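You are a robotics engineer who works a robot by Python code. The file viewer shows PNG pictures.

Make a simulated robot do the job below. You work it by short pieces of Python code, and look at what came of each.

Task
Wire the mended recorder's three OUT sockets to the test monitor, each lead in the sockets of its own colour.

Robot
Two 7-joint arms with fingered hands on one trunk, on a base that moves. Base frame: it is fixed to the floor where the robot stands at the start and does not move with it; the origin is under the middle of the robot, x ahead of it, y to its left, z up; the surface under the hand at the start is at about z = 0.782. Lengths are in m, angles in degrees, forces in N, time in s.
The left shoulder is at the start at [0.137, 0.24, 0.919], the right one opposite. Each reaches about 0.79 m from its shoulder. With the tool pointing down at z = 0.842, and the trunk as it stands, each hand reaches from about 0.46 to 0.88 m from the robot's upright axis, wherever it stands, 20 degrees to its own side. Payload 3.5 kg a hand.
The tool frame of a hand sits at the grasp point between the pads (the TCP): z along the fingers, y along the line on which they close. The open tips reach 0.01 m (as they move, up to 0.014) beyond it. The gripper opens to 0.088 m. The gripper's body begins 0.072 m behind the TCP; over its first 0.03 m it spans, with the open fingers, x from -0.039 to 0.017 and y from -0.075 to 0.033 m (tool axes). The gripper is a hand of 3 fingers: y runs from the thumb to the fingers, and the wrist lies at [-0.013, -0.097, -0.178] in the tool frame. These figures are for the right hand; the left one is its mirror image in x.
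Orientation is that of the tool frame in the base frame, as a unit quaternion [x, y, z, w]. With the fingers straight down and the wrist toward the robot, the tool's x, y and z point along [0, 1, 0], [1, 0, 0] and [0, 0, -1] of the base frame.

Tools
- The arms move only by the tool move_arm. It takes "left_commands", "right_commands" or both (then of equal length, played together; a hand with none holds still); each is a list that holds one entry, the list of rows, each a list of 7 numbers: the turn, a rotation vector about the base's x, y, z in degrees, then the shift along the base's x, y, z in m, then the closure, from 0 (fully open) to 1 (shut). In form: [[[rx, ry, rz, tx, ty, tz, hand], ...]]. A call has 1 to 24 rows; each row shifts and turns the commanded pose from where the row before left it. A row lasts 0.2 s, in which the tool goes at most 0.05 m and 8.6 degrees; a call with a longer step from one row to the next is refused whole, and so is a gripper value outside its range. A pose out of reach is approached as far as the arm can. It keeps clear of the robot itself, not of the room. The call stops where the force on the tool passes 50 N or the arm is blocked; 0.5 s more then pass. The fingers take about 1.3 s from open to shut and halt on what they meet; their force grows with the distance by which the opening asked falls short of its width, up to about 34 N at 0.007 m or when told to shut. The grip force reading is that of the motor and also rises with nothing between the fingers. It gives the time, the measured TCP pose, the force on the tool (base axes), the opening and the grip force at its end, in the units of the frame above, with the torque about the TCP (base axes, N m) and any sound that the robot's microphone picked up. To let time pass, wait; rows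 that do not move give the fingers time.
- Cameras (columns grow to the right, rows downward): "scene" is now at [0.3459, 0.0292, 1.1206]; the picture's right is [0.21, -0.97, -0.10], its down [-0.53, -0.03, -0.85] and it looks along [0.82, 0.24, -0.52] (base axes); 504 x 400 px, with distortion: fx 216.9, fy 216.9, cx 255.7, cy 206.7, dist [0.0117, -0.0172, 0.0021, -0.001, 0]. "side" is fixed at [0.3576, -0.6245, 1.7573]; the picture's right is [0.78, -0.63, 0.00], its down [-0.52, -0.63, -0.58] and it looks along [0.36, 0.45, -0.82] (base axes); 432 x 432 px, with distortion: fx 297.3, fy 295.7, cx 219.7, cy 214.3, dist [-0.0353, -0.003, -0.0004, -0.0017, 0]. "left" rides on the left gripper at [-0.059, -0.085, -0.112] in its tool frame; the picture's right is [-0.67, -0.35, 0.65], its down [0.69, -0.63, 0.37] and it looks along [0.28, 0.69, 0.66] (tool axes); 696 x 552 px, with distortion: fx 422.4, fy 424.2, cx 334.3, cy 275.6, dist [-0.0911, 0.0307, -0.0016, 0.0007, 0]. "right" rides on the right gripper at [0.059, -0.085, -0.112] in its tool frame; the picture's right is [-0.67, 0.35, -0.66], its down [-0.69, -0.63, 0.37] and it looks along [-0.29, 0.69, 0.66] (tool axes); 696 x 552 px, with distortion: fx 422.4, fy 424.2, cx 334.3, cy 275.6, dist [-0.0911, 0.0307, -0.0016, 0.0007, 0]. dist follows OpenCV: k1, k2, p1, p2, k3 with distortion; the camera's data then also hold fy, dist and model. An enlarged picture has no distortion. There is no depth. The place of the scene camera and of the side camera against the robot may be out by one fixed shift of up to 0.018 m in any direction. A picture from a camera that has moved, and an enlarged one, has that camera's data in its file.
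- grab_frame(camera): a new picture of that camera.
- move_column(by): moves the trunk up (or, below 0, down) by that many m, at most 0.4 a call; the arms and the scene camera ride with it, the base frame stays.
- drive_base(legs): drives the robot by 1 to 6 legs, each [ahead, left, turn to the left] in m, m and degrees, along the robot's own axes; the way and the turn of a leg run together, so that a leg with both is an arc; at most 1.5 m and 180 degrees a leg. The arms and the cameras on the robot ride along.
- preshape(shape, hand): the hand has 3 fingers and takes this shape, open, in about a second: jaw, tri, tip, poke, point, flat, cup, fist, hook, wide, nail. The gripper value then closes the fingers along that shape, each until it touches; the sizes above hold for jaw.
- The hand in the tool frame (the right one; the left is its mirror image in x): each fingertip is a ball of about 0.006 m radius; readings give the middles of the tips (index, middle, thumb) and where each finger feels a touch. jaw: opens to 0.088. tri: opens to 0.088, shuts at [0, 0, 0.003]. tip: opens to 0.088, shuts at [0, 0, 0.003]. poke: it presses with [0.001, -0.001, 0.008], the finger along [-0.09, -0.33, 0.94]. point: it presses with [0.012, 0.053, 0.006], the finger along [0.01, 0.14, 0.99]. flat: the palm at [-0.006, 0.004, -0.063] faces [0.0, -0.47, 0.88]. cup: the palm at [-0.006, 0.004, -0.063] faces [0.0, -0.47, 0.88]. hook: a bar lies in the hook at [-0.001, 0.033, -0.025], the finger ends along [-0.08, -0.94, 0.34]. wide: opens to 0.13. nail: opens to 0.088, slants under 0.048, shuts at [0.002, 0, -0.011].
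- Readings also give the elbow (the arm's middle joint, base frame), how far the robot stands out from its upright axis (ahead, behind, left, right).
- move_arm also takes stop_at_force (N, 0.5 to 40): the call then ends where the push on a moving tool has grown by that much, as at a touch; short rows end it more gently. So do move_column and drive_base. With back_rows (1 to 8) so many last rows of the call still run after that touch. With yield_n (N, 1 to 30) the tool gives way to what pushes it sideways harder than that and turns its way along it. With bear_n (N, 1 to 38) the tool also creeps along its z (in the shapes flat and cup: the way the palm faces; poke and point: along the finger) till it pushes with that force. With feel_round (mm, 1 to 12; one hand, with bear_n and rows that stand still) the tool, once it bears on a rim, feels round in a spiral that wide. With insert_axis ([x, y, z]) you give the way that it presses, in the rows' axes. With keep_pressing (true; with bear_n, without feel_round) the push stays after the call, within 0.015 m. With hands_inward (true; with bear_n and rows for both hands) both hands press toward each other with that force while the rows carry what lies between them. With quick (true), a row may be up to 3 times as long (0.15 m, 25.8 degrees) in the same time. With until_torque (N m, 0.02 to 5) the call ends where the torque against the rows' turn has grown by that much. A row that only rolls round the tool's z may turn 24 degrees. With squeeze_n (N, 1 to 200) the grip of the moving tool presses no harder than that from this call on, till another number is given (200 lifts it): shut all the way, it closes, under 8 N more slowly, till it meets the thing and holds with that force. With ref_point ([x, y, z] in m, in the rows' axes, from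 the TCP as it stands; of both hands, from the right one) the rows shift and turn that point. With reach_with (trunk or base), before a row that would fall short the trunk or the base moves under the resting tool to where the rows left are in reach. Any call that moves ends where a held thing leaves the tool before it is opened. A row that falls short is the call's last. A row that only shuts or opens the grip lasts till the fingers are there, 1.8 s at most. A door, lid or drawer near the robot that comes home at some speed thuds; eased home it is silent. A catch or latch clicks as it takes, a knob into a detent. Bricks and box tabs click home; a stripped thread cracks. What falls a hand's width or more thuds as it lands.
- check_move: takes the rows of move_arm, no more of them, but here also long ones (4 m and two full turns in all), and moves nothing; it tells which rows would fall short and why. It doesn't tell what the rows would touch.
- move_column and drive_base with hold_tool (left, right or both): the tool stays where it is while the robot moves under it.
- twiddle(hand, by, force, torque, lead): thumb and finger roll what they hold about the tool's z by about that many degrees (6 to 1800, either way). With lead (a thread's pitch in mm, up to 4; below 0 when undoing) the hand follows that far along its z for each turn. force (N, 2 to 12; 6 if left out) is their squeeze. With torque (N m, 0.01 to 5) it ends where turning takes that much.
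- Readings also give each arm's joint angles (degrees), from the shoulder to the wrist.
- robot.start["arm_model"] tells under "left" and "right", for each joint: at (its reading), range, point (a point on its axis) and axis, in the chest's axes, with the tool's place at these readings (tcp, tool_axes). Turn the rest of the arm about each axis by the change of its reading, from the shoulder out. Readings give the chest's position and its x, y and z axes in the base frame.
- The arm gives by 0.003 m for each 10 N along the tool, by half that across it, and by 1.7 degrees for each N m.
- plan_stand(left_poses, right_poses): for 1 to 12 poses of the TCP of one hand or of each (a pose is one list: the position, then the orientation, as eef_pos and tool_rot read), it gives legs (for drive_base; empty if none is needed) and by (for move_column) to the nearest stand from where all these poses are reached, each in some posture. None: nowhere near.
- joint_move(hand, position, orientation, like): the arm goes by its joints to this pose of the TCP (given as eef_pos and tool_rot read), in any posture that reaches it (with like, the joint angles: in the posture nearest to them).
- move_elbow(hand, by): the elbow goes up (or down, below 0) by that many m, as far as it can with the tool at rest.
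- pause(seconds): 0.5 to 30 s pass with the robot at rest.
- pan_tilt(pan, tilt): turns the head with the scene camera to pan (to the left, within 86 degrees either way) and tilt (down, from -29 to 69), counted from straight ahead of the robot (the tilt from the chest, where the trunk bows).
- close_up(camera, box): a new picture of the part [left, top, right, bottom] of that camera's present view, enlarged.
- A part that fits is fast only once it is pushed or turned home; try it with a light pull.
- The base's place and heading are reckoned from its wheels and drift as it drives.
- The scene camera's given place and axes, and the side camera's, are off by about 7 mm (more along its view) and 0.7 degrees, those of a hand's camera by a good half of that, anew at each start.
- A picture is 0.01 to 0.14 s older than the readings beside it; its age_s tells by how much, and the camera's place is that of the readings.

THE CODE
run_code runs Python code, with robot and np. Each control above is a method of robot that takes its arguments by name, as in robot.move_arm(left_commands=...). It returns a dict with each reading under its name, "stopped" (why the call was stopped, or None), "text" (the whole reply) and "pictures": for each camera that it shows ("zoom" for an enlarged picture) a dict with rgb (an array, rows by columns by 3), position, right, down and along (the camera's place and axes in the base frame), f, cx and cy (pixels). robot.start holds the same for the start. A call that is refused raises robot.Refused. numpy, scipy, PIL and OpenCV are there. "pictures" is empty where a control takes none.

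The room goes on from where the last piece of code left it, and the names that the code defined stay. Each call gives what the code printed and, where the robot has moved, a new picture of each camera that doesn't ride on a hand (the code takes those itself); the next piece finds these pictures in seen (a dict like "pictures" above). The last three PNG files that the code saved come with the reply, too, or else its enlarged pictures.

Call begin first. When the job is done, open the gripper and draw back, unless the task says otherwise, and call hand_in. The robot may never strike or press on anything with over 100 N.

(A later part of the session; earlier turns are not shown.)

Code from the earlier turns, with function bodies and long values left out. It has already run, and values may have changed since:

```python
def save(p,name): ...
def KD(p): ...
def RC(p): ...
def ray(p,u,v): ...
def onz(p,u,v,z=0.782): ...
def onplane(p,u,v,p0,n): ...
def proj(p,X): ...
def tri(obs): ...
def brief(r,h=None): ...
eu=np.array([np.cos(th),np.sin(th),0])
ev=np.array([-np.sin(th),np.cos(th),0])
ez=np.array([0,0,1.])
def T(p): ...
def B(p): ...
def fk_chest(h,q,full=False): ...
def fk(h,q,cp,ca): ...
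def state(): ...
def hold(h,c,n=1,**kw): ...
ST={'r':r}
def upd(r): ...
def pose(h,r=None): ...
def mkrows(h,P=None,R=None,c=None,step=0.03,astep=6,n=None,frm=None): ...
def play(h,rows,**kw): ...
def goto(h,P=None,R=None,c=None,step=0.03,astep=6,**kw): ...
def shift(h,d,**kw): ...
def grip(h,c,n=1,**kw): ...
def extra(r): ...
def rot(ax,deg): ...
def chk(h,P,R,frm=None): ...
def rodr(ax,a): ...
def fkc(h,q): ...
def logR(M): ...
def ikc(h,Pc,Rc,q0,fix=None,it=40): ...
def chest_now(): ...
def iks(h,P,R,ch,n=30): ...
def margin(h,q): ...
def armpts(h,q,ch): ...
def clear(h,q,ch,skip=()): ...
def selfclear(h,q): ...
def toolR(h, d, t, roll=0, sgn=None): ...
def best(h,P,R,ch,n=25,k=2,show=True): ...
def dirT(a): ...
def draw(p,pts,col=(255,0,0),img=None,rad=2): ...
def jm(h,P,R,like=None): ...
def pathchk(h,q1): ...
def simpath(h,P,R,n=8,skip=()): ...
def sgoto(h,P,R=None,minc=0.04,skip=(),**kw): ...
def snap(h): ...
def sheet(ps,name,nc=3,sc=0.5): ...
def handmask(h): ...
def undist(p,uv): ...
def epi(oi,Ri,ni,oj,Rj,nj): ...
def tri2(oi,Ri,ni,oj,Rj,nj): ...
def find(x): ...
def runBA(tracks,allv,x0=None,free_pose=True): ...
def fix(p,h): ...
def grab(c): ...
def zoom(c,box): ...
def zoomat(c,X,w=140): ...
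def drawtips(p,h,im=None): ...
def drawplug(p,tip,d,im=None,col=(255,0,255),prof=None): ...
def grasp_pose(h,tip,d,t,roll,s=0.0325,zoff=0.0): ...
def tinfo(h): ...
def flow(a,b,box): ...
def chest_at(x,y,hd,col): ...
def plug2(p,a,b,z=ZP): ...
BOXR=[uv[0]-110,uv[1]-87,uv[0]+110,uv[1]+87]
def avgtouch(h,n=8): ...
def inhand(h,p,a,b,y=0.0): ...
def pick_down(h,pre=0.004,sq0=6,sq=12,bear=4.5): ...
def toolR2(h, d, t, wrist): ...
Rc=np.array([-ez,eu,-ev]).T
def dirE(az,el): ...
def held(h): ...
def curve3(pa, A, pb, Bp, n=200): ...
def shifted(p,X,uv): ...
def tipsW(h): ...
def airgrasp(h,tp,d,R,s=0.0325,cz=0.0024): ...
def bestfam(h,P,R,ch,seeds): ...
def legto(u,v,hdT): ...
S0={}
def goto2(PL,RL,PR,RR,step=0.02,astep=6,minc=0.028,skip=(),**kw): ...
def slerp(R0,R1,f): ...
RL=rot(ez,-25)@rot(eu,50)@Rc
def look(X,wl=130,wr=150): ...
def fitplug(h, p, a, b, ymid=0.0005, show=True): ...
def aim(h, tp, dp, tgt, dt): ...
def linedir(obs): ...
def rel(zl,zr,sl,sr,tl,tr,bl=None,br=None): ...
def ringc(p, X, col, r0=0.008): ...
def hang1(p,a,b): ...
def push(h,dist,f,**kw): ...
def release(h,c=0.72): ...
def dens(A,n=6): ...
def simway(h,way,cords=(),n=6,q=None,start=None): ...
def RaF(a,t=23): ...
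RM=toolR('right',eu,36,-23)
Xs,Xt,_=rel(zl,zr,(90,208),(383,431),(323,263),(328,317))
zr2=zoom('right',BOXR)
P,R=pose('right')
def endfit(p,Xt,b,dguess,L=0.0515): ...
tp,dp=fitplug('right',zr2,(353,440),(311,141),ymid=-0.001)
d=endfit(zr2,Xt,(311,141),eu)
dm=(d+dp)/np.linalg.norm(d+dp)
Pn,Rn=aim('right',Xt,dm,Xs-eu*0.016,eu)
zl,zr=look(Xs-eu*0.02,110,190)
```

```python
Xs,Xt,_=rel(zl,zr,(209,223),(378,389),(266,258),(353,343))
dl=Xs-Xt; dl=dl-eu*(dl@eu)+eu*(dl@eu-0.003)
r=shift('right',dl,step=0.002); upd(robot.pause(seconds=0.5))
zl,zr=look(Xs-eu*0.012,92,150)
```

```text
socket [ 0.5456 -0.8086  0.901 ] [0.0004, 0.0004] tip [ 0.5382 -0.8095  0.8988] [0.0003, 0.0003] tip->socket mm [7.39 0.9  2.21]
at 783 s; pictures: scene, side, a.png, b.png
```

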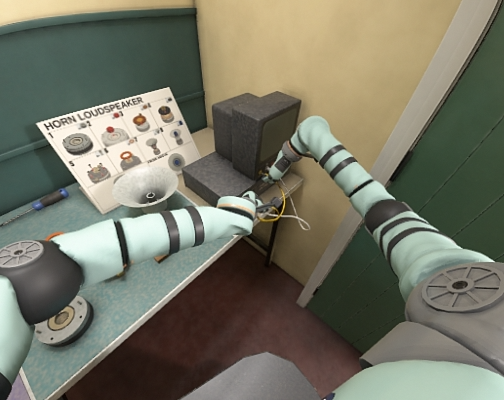

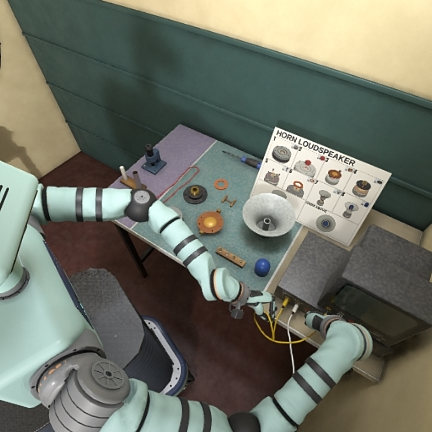

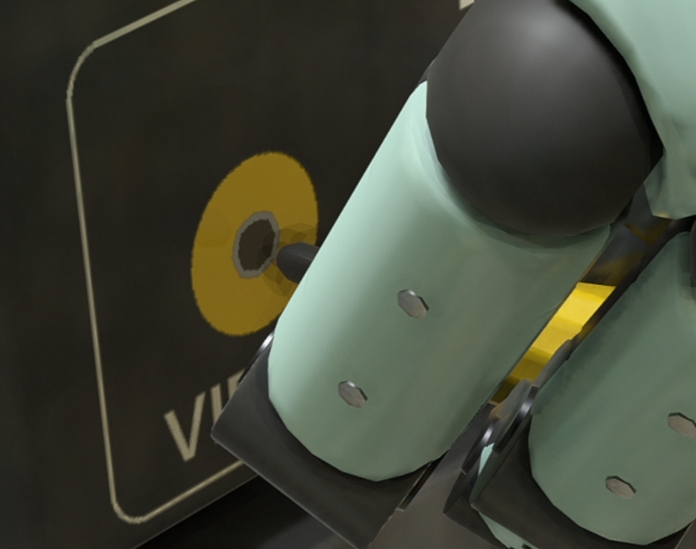

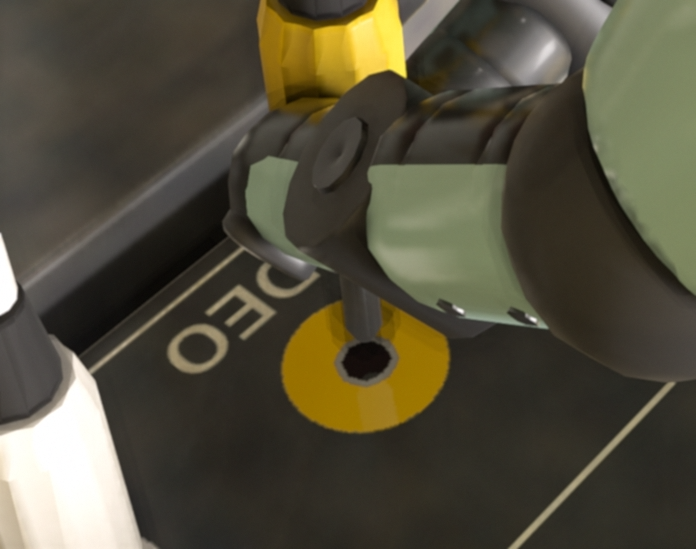

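```python
Xs,Xt,_=rel(zl,zr,(256,244),(367,361),(279,258),(364,335))
dl=Xs-Xt; dl=dl-eu*(dl@eu)
if np.linalg.norm(dl)>0.0004: r=shift('right',dl,step=0.002)
s=push('right',0.018,3.5); tinfo('right')
zl,zr=look(Xs-eu*0.015,100,170)
```

```text
socket [ 0.5455 -0.8086  0.901 ] [0.0004, 0.0004] tip [ 0.5424 -0.8083  0.9008] [0.0004, 0.0004] tip->socket mm [ 3.15 -0.34  0.27]
STOPPED stopped in row 11 (right hand): the force on the tool changed by as much as was asked; the commanded pose now lies on the row's line, as far along as the tool got
  moved [ 7.8 -0.5  0.3] F [-0.3 -0.  -0.7] g 9.7  []
  w 0.0049 g 9.9 tips [[0.0066, 0.0084, 0.0029], [-0.0087, 0.0068, 0.0043], [0.0011, -0.0097, 0.0022]] touch [[0.005, 0.0059, 0.0024], [-0.0066, 0.0039, 0.0068], [0.002, -0.0058, 0.0027]] F [-0.26, -0.12, -0.67] |
at 789 s; pictures: scene, side, a.png, b.png
```

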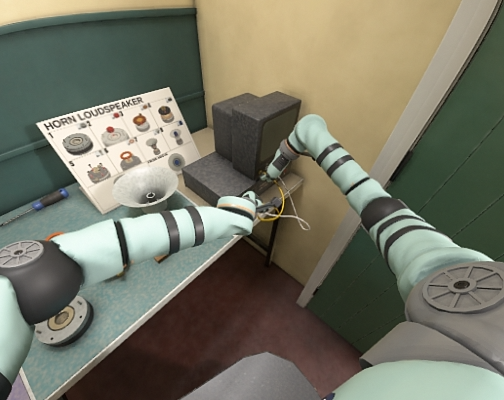

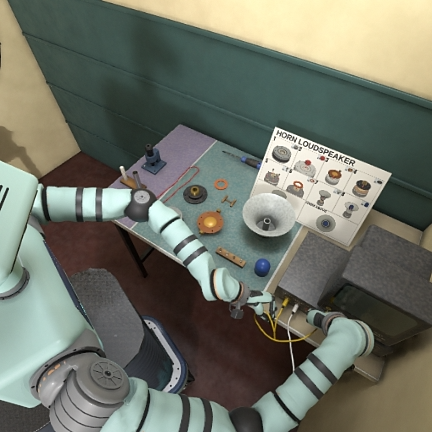

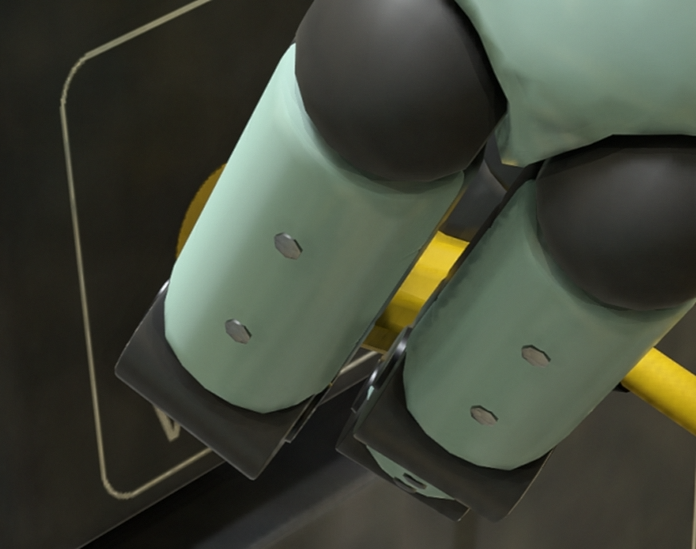

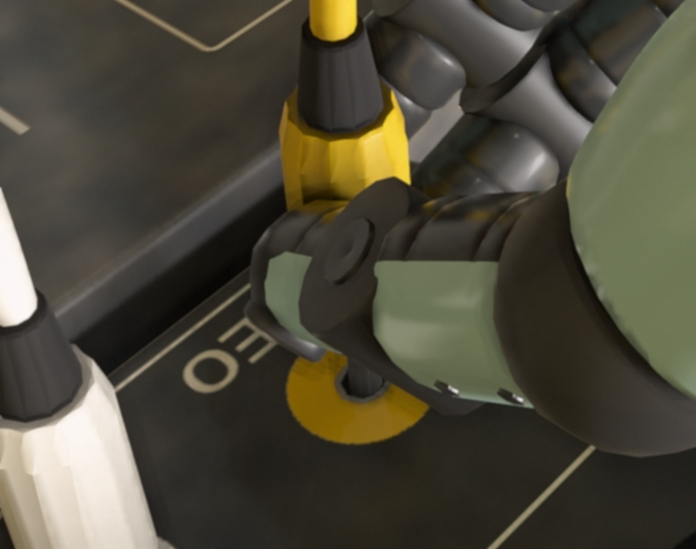

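```python
r=grip('right',1.0,n=2,squeeze_n=14)
s=push('right',0.012,7); tinfo('right')
zl,zr=look(Xs-eu*0.015,100,170)
```

```text
STOPPED stopped in row 9 (right hand): the force on the tool changed by as much as was asked; the commanded pose now lies on the row's line, as far along as the tool got
  moved [ 3.4  0.2 -0.9] F [-4.8  0.8 -1.8] g 13.9  []
  w 0.0045 g 13.9 tips [[0.0039, 0.0089, 0.002], [-0.009, 0.0072, 0.0038], [0.0018, -0.009, 0.002]] touch [[0.0037, 0.0062, 0.0031], [-0.0071, 0.0048, 0.0086], [0.0009, -0.0057, 0.0024]] F [-4.8, -0.75, -1.84] |
at 795 s; pictures: scene, side, a.png, b.png
```

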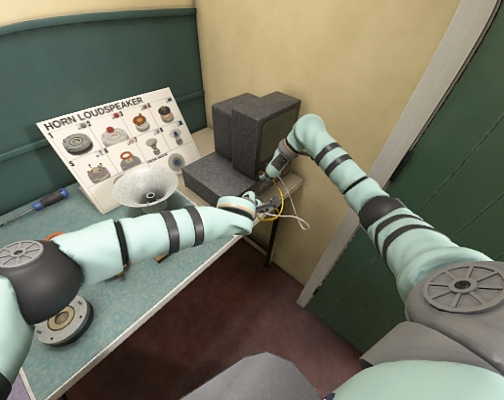

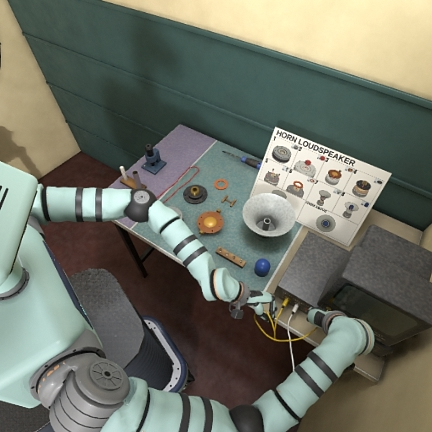

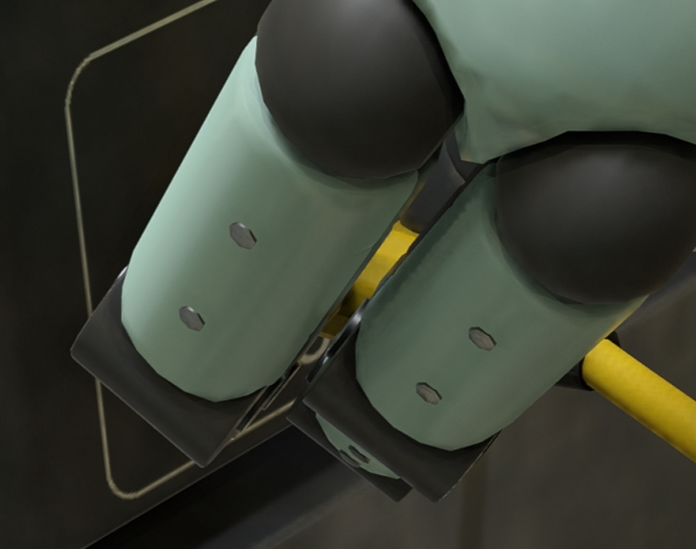

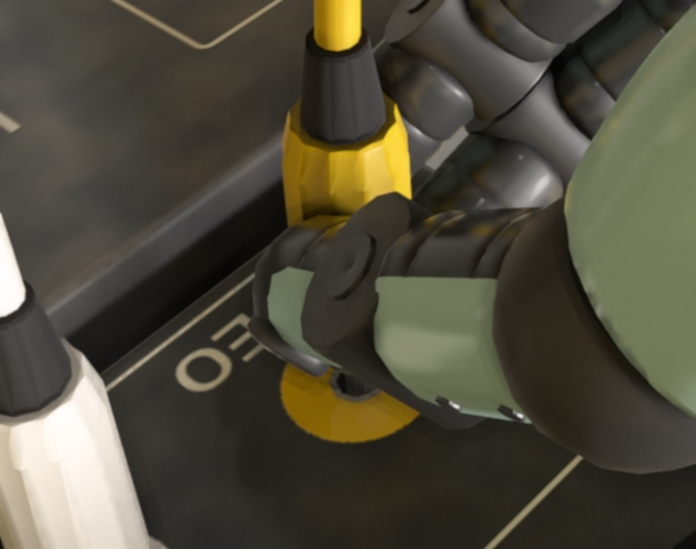

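```python
r=grip('right',1.0,n=3,squeeze_n=21); tinfo('right')
s=push('right',0.013,13); tinfo('right')
zl,zr=look(Xs-eu*0.015,100,170)
```

```text
w 0.0037 g 21.3 tips [[0.0065, 0.0092, 0.003], [-0.0097, 0.006, 0.0038], [0.0006, -0.0083, 0.0023]] touch [[0.0054, 0.0061, 0.0025], [-0.0056, 0.0047, 0.01], [0.0006, -0.0048, 0.0029]] F [-3.17, -1.14, -0.31] | right joints allow a turn about the tool's z of: [150.0, -160.0]
  moved [10.9 -0.9 -0.1] F [-16.2   3.4  -0.7] g 20.9 SNAP ['heard: snap']
  w 0.0034 g 21.5 tips [[0.012, 0.0081, 0.003], [-0.0099, 0.0059, 0.0038], [0.0029, -0.0077, 0.0018]] touch [[0.012, 0.0054, 0.0019], [-0.0114, 0.0036, 0.0092], [0.0034, -0.0056, 0.0033]] F [-16.43, -1.75, -0.7] |
at 802 s; pictures: scene, side, a.png, b.png
```

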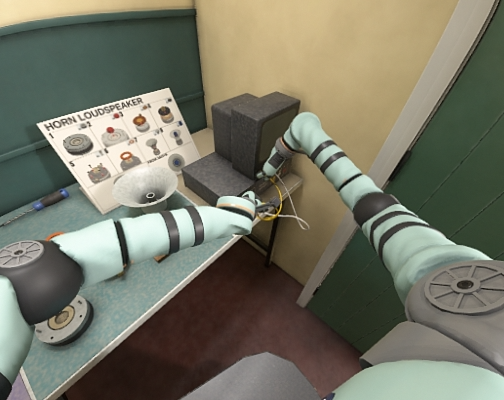

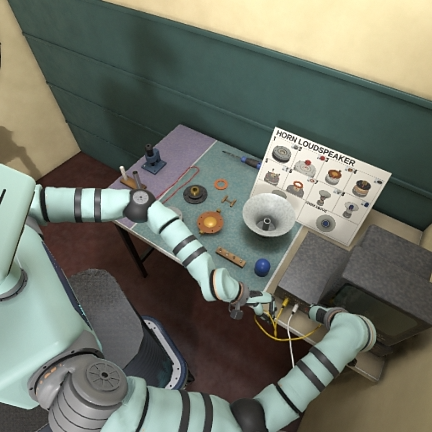

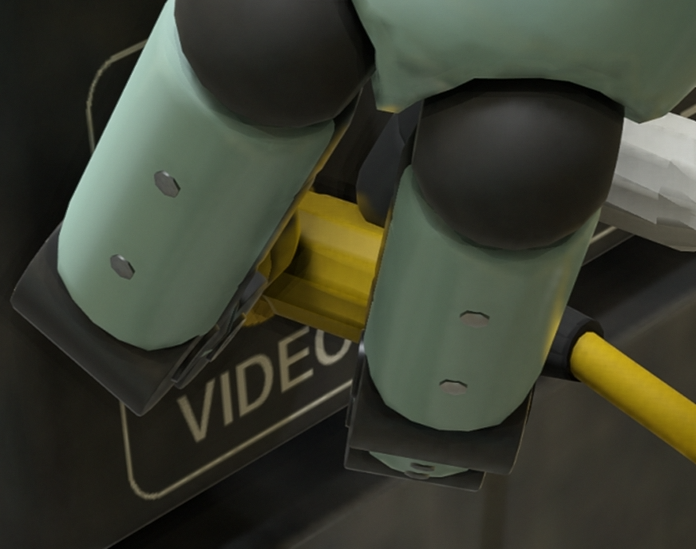

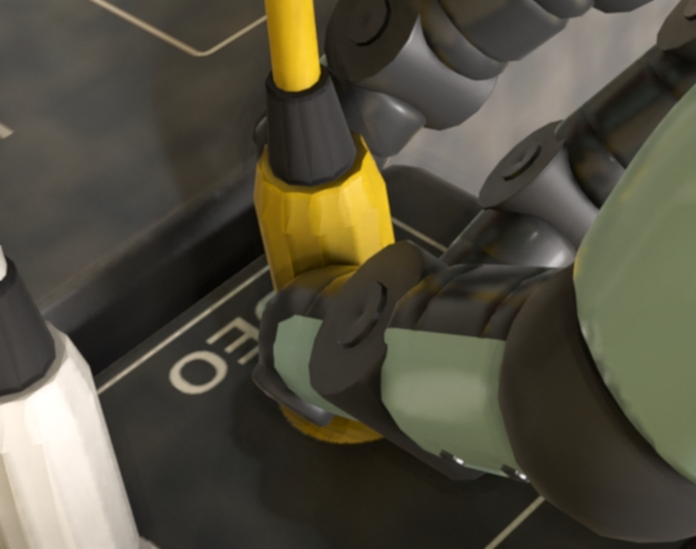

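```python
r=shift('right',-eu*0.002,step=0.002)
release('right',0.74)
r=shift('right',B([-0.03,0,0.03]),step=0.01)
zl=zoomat('left',Xs-eu*0.015-ev*0.017,130); zr=zoomat('right',Xs-eu*0.015,200); save(zl,'a.png'); save(zr,'b.png')
pl=grab('left'); save(pl,'c.png'); brief(ST['r'])
```

```text
w 0.0247 g 0.0 tips [[0.0048, 0.018, 0.002], [-0.0103, 0.0184, 0.0024], [0.0001, -0.018, 0.0029]] touch None F [-0.57, -0.09, 1.17] | right joints allow a turn about the tool's z of: [150.0, -150.0]
t=809.1 stopped=None base=[0.1492, -0.2226, -0.4] chest=[0.1579, -0.2254, 1.1737] travel=[-0.251, 0.204]
 left: pos=[0.6101, -0.523, 0.903] q=[0.705, 0.62, -0.257, 0.227] F=[-0.1, -0.4, -0.8] w=0.0 g=20.5 j=[88.5, -2.8, -87.7, 64.9, 44.7, -47.4, 135.3] elb=[0.4847, -0.1164, 1.1122]
 right: pos=[0.7013, -0.6142, 0.9575] q=[-0.251, 0.9, -0.12, 0.337] F=[-0.2, -0.3, 0.8] w=0.0237 g=0.1 j=[36.6, 56.9, -5.5, 84.6, 116.1, -104.8, -86.3] elb=[0.3522, -0.6955, 1.0501]
at 810 s; pictures: scene, side, a.png, b.png, c.png
```

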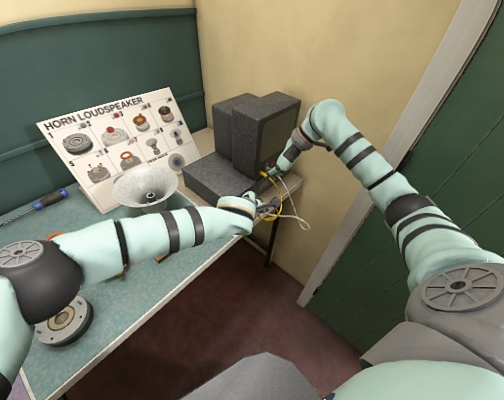

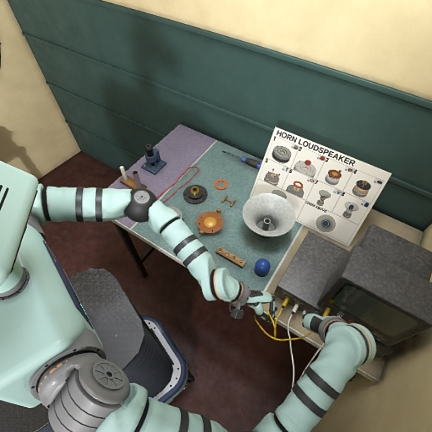

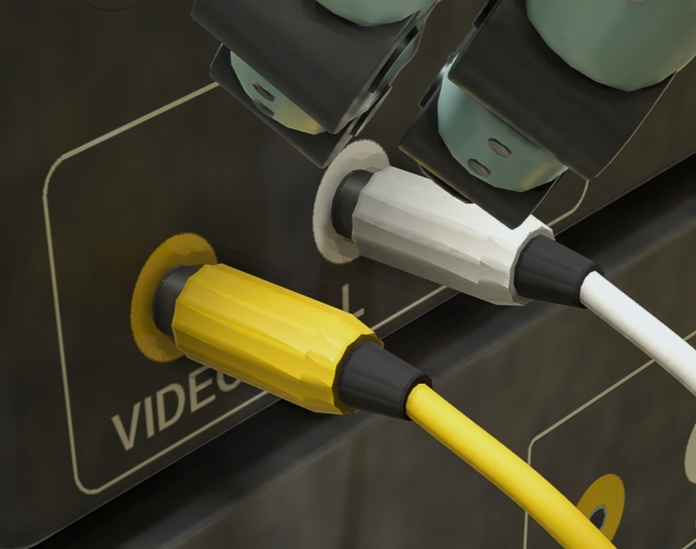

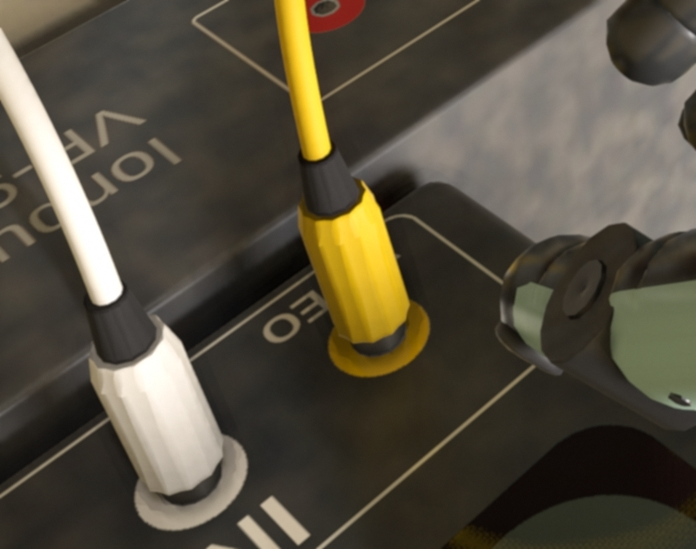

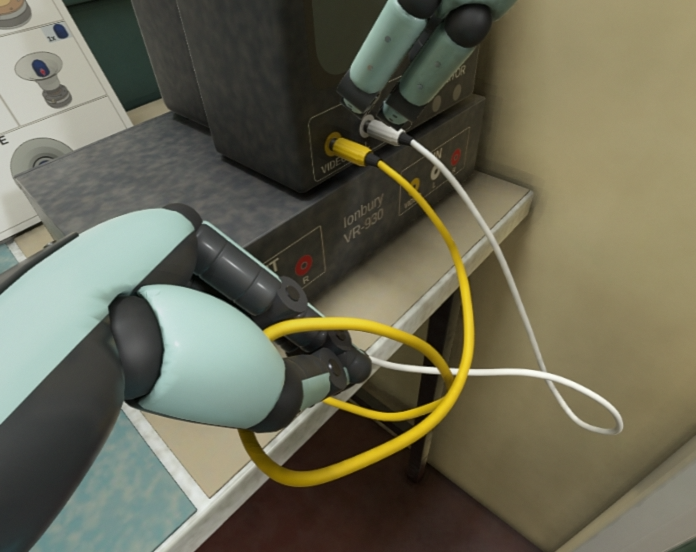

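```python
r=sgoto('right',B([0.43,-0.77,1.05]),None,step=0.015,minc=0.02)
r=sgoto('left',B([0.395,-0.70,0.86]),RL,step=0.008,minc=0.03)
r=grip('left',0.35,n=3,squeeze_n=200)
Rrel=rot(ez,5)@rot(eu,25)@Rc
r=sgoto('left',B([0.385,-0.69,0.86]),Rrel,step=0.008,astep=4,minc=0.03)
brief(ST['r'],'left'); save(grab('left'),'a.png'); save(zoomat('side',B([0.42,-0.74,0.84]),130),'b.png')
```

```text
NOT MOVED ((np.float64(0.085), 'low', 13), 0, array([ 50., -20., -69.,  56., -18., -64., 172.])) left hand would fall short: row 11, 12 (row 11: the arm would meet the robot's body; short by 0.002 m and 3.0 degrees; no clear posture reaches the last pose from here; it does with the base -0.071 m ahead and -0.071 to the left; it does with the tool turned by [-2.0, 6.0, -14.0] degrees about the base axes; with reach_with the robot looks for a place from which the rows are in reach)
t=818.4 stopped=None base=[0.1492, -0.2226, -0.4] chest=[0.158, -0.2256, 1.1734] travel=[-0.251, 0.204]
 left: pos=[0.5916, -0.5475, 0.8602] q=[0.705, 0.62, -0.258, 0.227] F=[0.3, 0.3, -0.1] w=0.0598 g=0.0 j=[83.6, -10.9, -89.0, 55.1, 38.7, -44.4, 135.5] elb=[0.4565, -0.1405, 1.0802]
at 818 s; pictures: scene, side, a.png, b.png
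```

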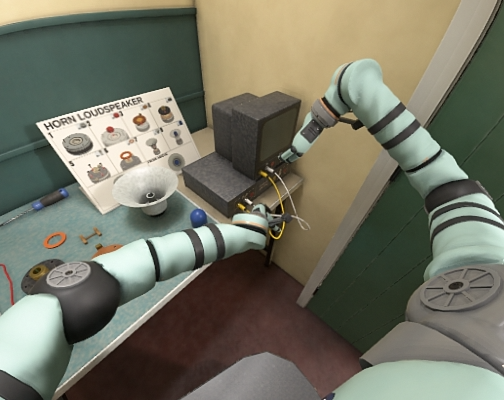

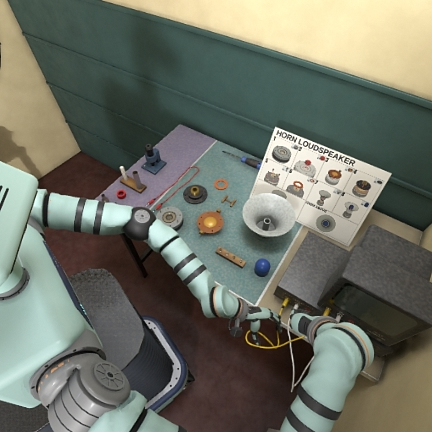

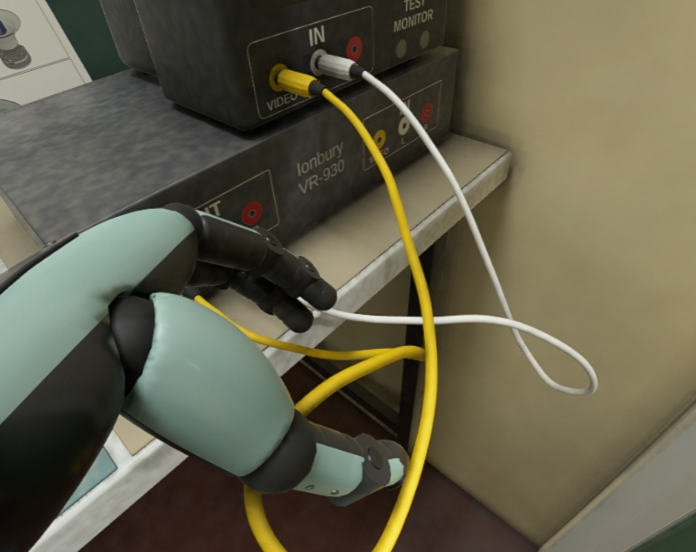

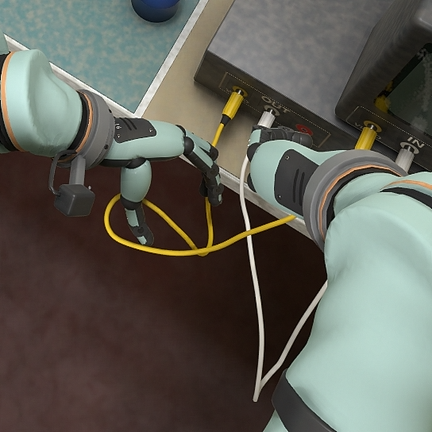

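```python
print(T(pose('left')[1][:,2]))
for az,tl,P in [(-10,30,[0.385,-0.68,0.88]),(-25,25,[0.385,-0.68,0.88]),(-15,20,[0.385,-0.67,0.89]),(0,30,[0.385,-0.67,0.89])]:
    Rr=rot(ez,az)@rot(eu,tl)@Rc
    print(az,tl,T(Rr[:,2]),simpath('left',B(P),Rr),chk('left',B(P),Rr).split('\n')[0][:100])
```

```text
[-0.2741 -0.5845 -0.7637]
-10 30 [-0.1504 -0.8529 -0.5   ] ((np.float64(0.089), 'rec', 13), 5, array([ 67.,  -7., -81.,  71.,   7., -59., 167.])) every row is in reach
-25 25 [-0.383  -0.8214 -0.4226] ((np.float64(0.084), 'low', 13), 14, array([ 64.,  -2., -78.,  69.,  -1., -32., 154.])) every row is in reach
-15 20 [-0.2432 -0.9077 -0.342 ] ((np.float64(0.087), 'low', 13), 3, array([ 59.,  -2., -77.,  74., -10., -46., 169.])) every row is in reach
0 30 [-0.    -0.866 -0.5  ] ((np.float64(0.09), 'rec', 13), 0, array([ 62., -10., -78.,  73.,   7., -75., 172.])) every row is in reach
at 818 s; pictures: scene, side
```

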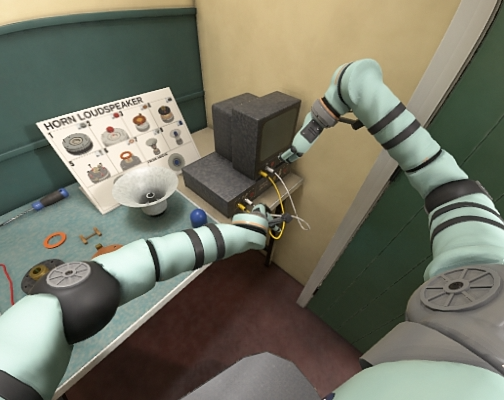

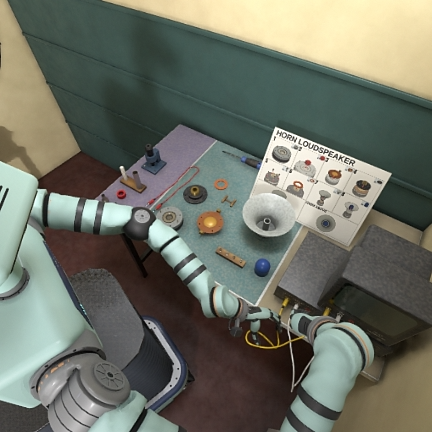

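```python
P,R=pose('left')
r=shift('left',-R[:,2]*0.06,step=0.004,stop_at_force=2); print(r['stopped'],T(pose('left')[0]))
save(grab('left'),'a.png'); save(zoomat('side',B([0.42,-0.74,0.84]),130),'b.png')
```

```text
None [ 0.4119 -0.6658  0.9039]
at 822 s; pictures: scene, side, a.png, b.png
```

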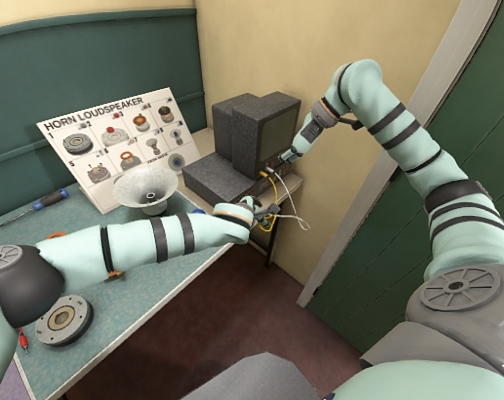

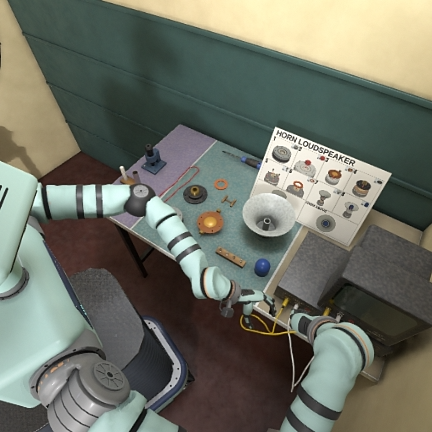

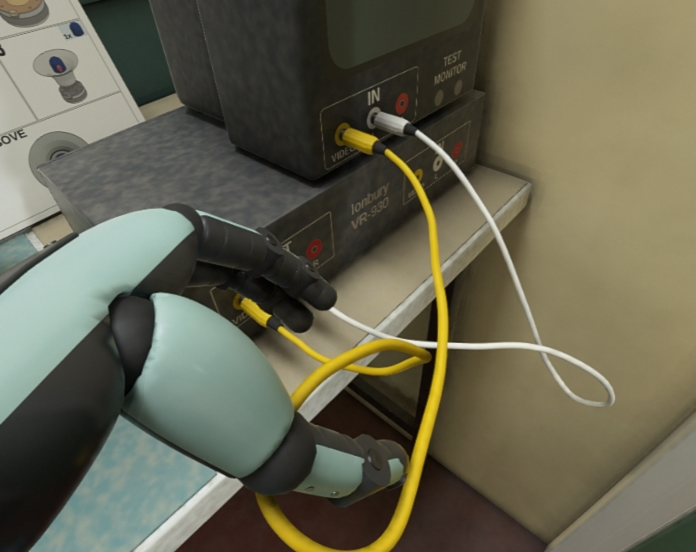

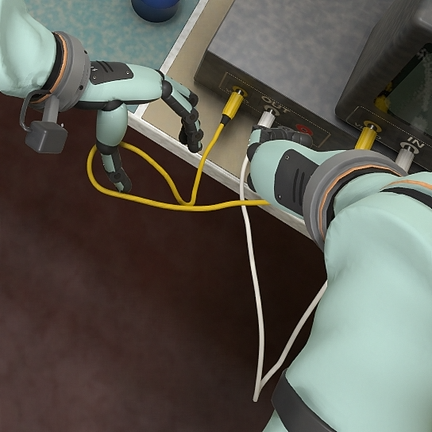

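```python
for az,tl,P in [(-25,80,[0.40,-0.66,0.90]),(-45,75,[0.40,-0.67,0.89]),(-60,70,[0.40,-0.67,0.89]),(-45,90,[0.40,-0.66,0.90]),(-25,70,[0.40,-0.67,0.89])]:
    Rr=rot(ez,az)@rot(eu,tl)@Rc
    print(az,tl,T(Rr[:,2]),T(Rr[:,1]),simpath('left',B(P),Rr),chk('left',B(P),Rr).split('\n')[0][:100])
print(ST['r']['left_fingertips'],ST['r'].get('left_touch'))
```

```text
-25 80 [-0.0734 -0.1574 -0.9848] [ 0.9063 -0.4226 -0.    ] ((np.float64(0.095), 'rec', 13), 10, array([ 99., -13., -89.,  55.,  75., -75., 120.])) every row is in reach
-45 75 [-0.183  -0.183  -0.9659] [ 0.7071 -0.7071  0.    ] ((np.float64(0.094), 'rec', 13), 15, array([ 99.,  -8., -94.,  57.,  75., -50.,  96.])) every row is in reach
-60 70 [-0.2962 -0.171  -0.9397] [ 0.5   -0.866 -0.   ] ((np.float64(0.093), 'rec', 13), 18, array([ 99.,  -5., -97.,  54.,  94., -32.,  62.])) every row is in reach
-45 90 [ 0.  0. -1.] [ 0.7071 -0.7071 -0.    ] ((np.float64(0.096), 'rec', 13), 10, array([103., -13., -93.,  53.,  80., -66.,  94.])) every row is in reach
-25 70 [-0.1445 -0.31   -0.9397] [ 0.9063 -0.4226 -0.    ] ((np.float64(0.094), 'rec', 13), 13, array([ 95., -10., -89.,  59.,  65., -66., 125.])) every row is in reach
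[[-0.005, 0.0338, 0.004], [0.0083, 0.0357, 0.0033], [0.0005, -0.0363, 0.0032]] None
at 822 s; pictures: scene, side
```

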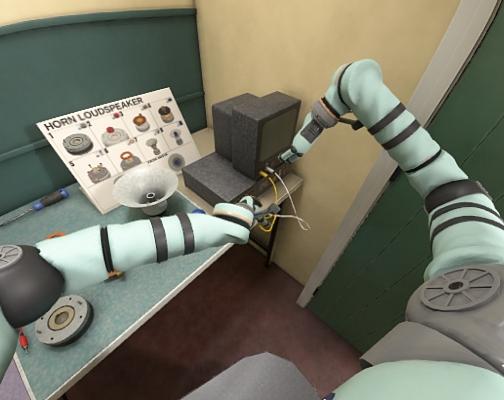

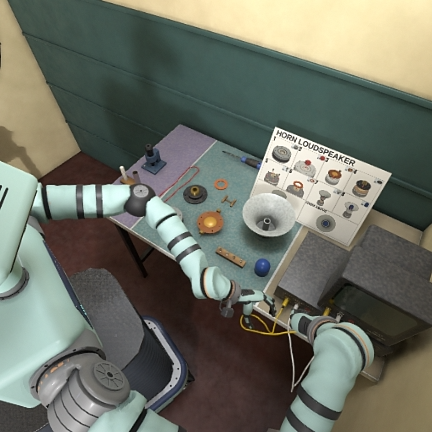

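```python
Rr=rot(ez,-40)@rot(eu,88)@Rc
r=sgoto('left',B([0.40,-0.665,0.90]),Rr,step=0.004,astep=3,stop_at_force=2); print(r['stopped'],T(pose('left')[0]))
upd(robot.pause(seconds=1))
save(grab('left'),'a.png'); save(zoomat('side',B([0.42,-0.74,0.84]),130),'b.png')
```

```text
NOT MOVED ((np.float64(0.095), 'rec', 13), 8, array([102., -15., -91.,  50.,  80., -68.,  98.])) left hand would fall short: row 11 (row 11: the arm would meet the robot's body; short by 0.001 m and 3.0 degrees; the last pose is in reach with the trunk moved by -0.05 m; with reach_with the robot looks for a place from which the rows are in reach)
Traceback (most recent call last):
  File "code174", line 2, in <module>
    r=sgoto('left',B([0.40,-0.665,0.90]),Rr,step=0.004,astep=3,stop_at_force=2); print(r['stopped'],T(pose('left')[0]))
                                                                                       ~^^^^^^^^^^^
TypeError: 'NoneType' object is not subscriptable
at 822 s; pictures: scene, side
```

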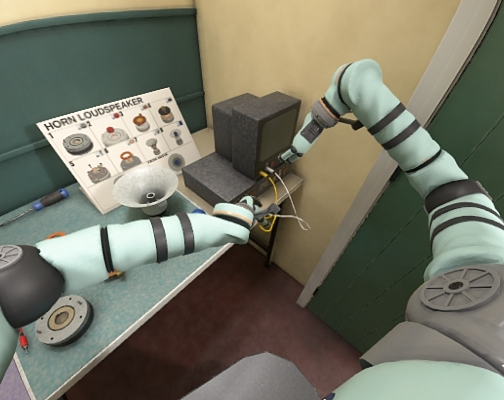

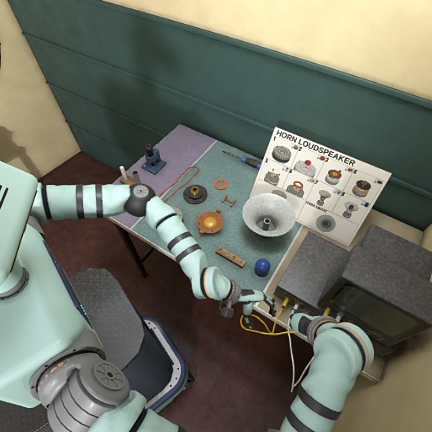

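```python
Rr=rot(ez,-45)@rot(eu,88)@Rc
r=sgoto('left',B([0.40,-0.655,0.90]),Rr,step=0.004,astep=3,stop_at_force=2)
if r: print(r['stopped'],T(pose('left')[0]))
upd(robot.pause(seconds=1))
save(grab('left'),'a.png'); save(zoomat('side',B([0.42,-0.74,0.84]),130),'b.png')
```

```text
None [ 0.399  -0.6559  0.9024]
at 826 s; pictures: scene, side, a.png, b.png
```

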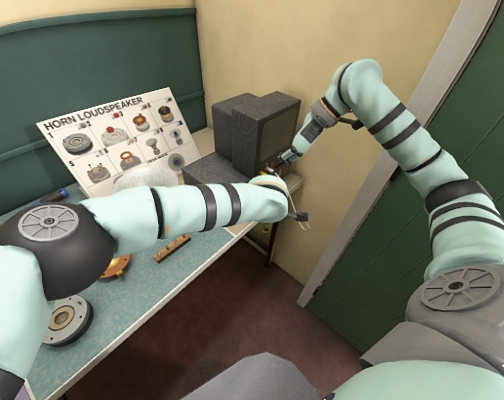

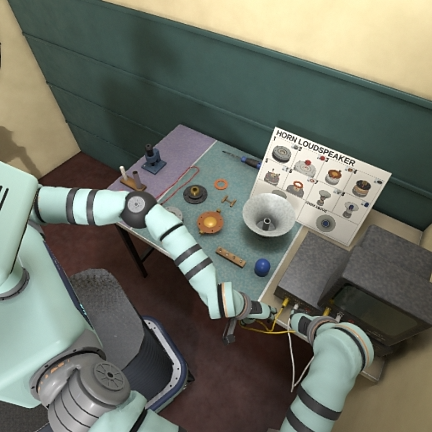

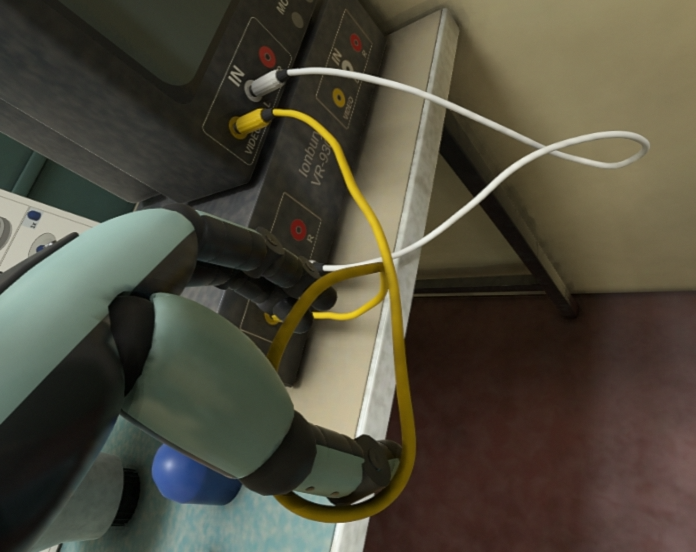

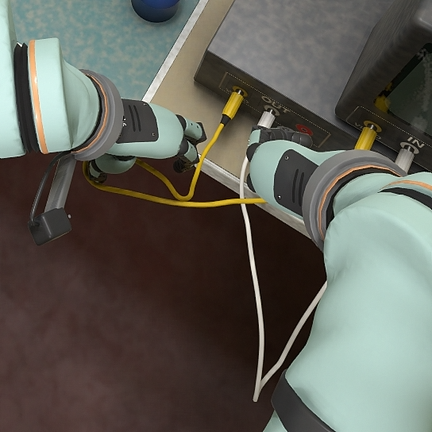

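```python
Rr=rot(ez,-10)@rot(eu,35)@Rc
r=sgoto('left',B([0.395,-0.675,0.885]),Rr,step=0.004,astep=3,stop_at_force=2)
if r:
    print(r['stopped'],T(pose('left')[0]))
    r=grip('left',0.6,n=3)
    upd(robot.pause(seconds=0.5)); p1=grab('left')
    r=shift('left',B([-0.005,0.035,0.035]),step=0.004,stop_at_force=2); print(r['stopped'],T(pose('left')[0]))
    upd(robot.pause(seconds=1))
    sheet([p1,grab('left')],'a.png',2,1.0); save(zoomat('side',B([0.42,-0.74,0.84]),130),'b.png')
```

```text
None [ 0.3962 -0.6738  0.8833]
None [ 0.3897 -0.6391  0.919 ]
at 837 s; pictures: scene, side, a.png, b.png
```

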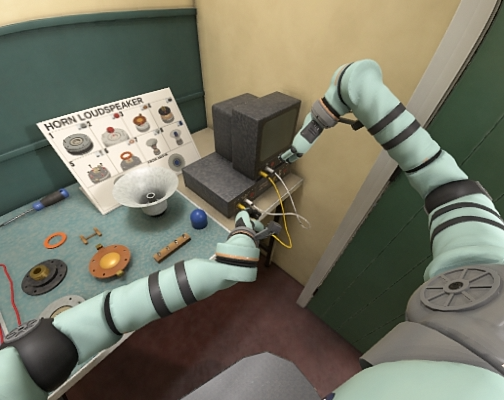

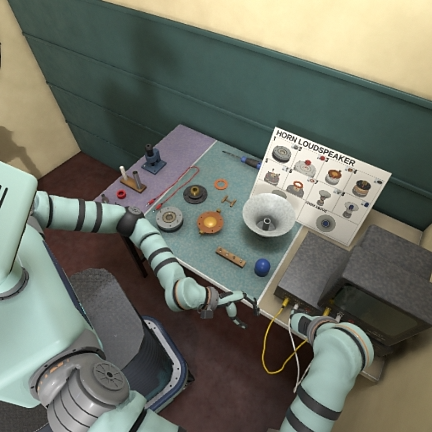

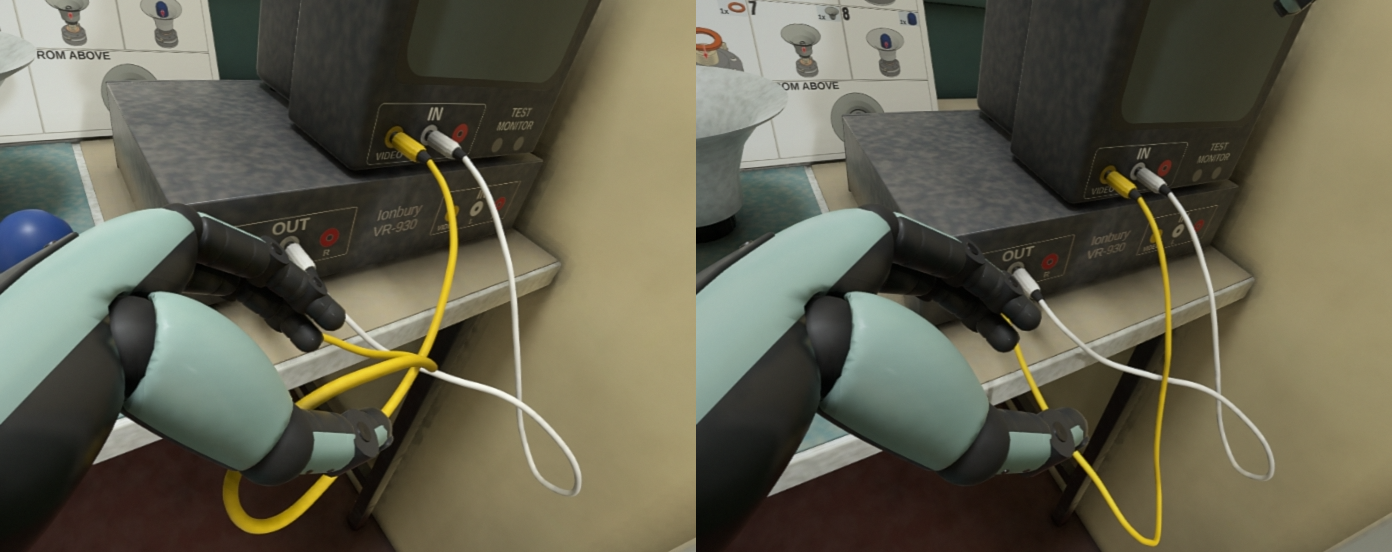

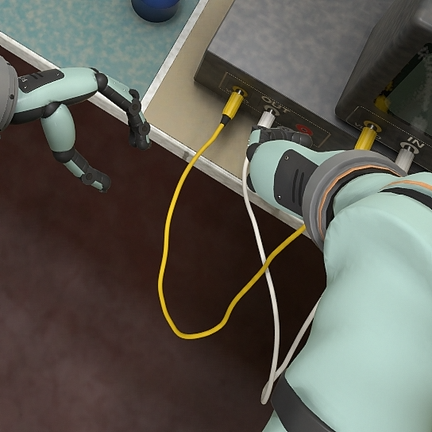

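```python
r=sgoto('right',B([0.43,-0.74,1.10]),None,step=0.015,minc=0.02)
r=sgoto('left',B([0.38,-0.58,0.97]),None,step=0.015)
upd(robot.pause(seconds=1))
pl=zoomat('left',B([0.43,-0.78,0.81]),330); zs=zoomat('scene',B([0.43,-0.78,0.80]),130); zd=zoomat('side',B([0.42,-0.76,0.82]),130)
save(pl,'a.png'); save(zs,'b.png'); save(zd,'c.png')
```

```text
at 841 s; pictures: scene, side, a.png, b.png, c.png
```

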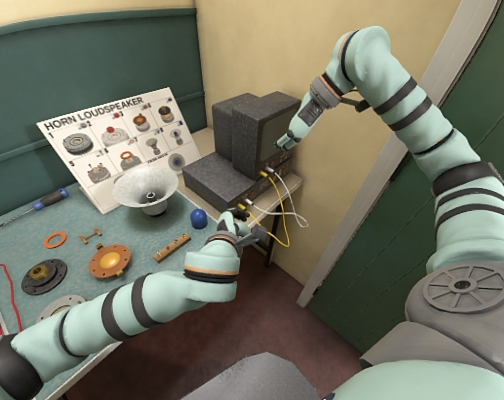

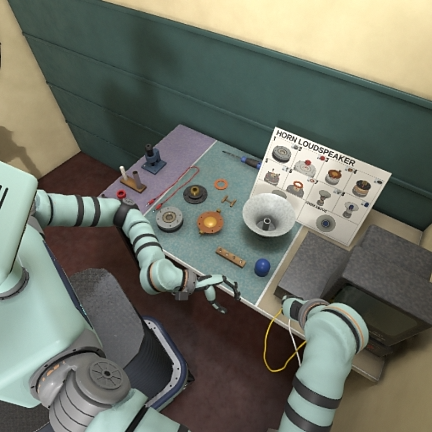

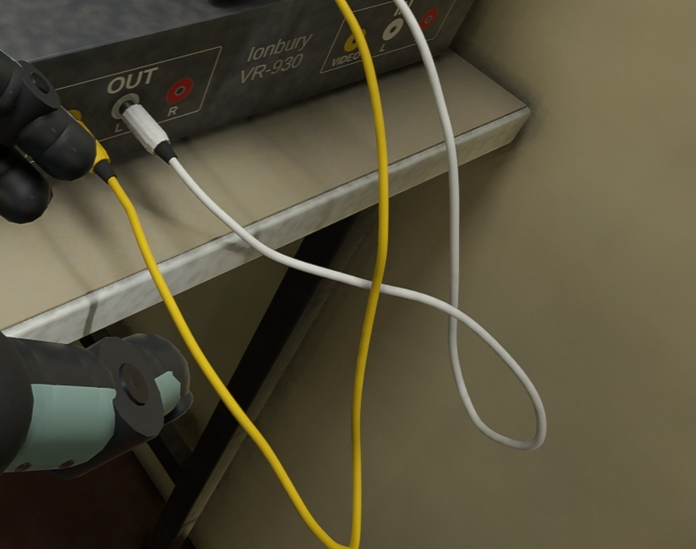

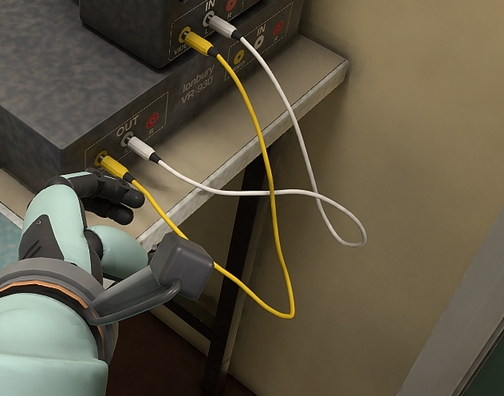

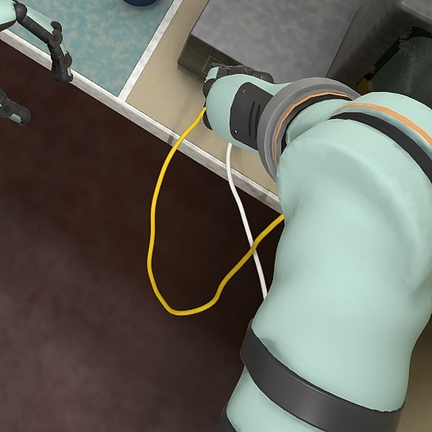

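```python
r=sgoto('left',B([0.45,-0.42,1.08]),RL,step=0.02)
r=sgoto('left',B([0.52,-0.25,1.18]),RL,step=0.02)
r=sgoto('right',B([0.46,-0.56,1.14]),toolR('right',dirT(10),36,-23),step=0.02,minc=0.02)
brief(ST['r'])
zs=zoomat('scene',B([0.43,-0.78,0.82]),140); zd=zoomat('side',B([0.42,-0.77,0.82]),130)
save(zs,'b.png'); save(zd,'c.png')
```

```text
t=850.2 stopped=None base=[0.1492, -0.2226, -0.4] chest=[0.158, -0.2236, 1.1723] travel=[-0.251, 0.204]
 left: pos=[0.5721, -0.0799, 1.1813] q=[0.706, 0.62, -0.256, 0.229] F=[0.4, -0.3, 0.0] w=0.035 g=0.1 j=[58.8, 81.3, -19.6, 128.8, 113.9, -72.6, 92.9] elb=[0.3549, 0.2817, 1.1948]
 right: pos=[0.609, -0.3953, 1.1395] q=[-0.284, 0.889, -0.114, 0.341] F=[0.1, 0.4, 0.2] w=0.0237 g=0.1 j=[68.9, 64.2, -25.9, 118.2, 129.7, -105.3, -35.9] elb=[0.4216, -0.6774, 1.1687]
at 850 s; pictures: scene, side, b.png, c.png
```

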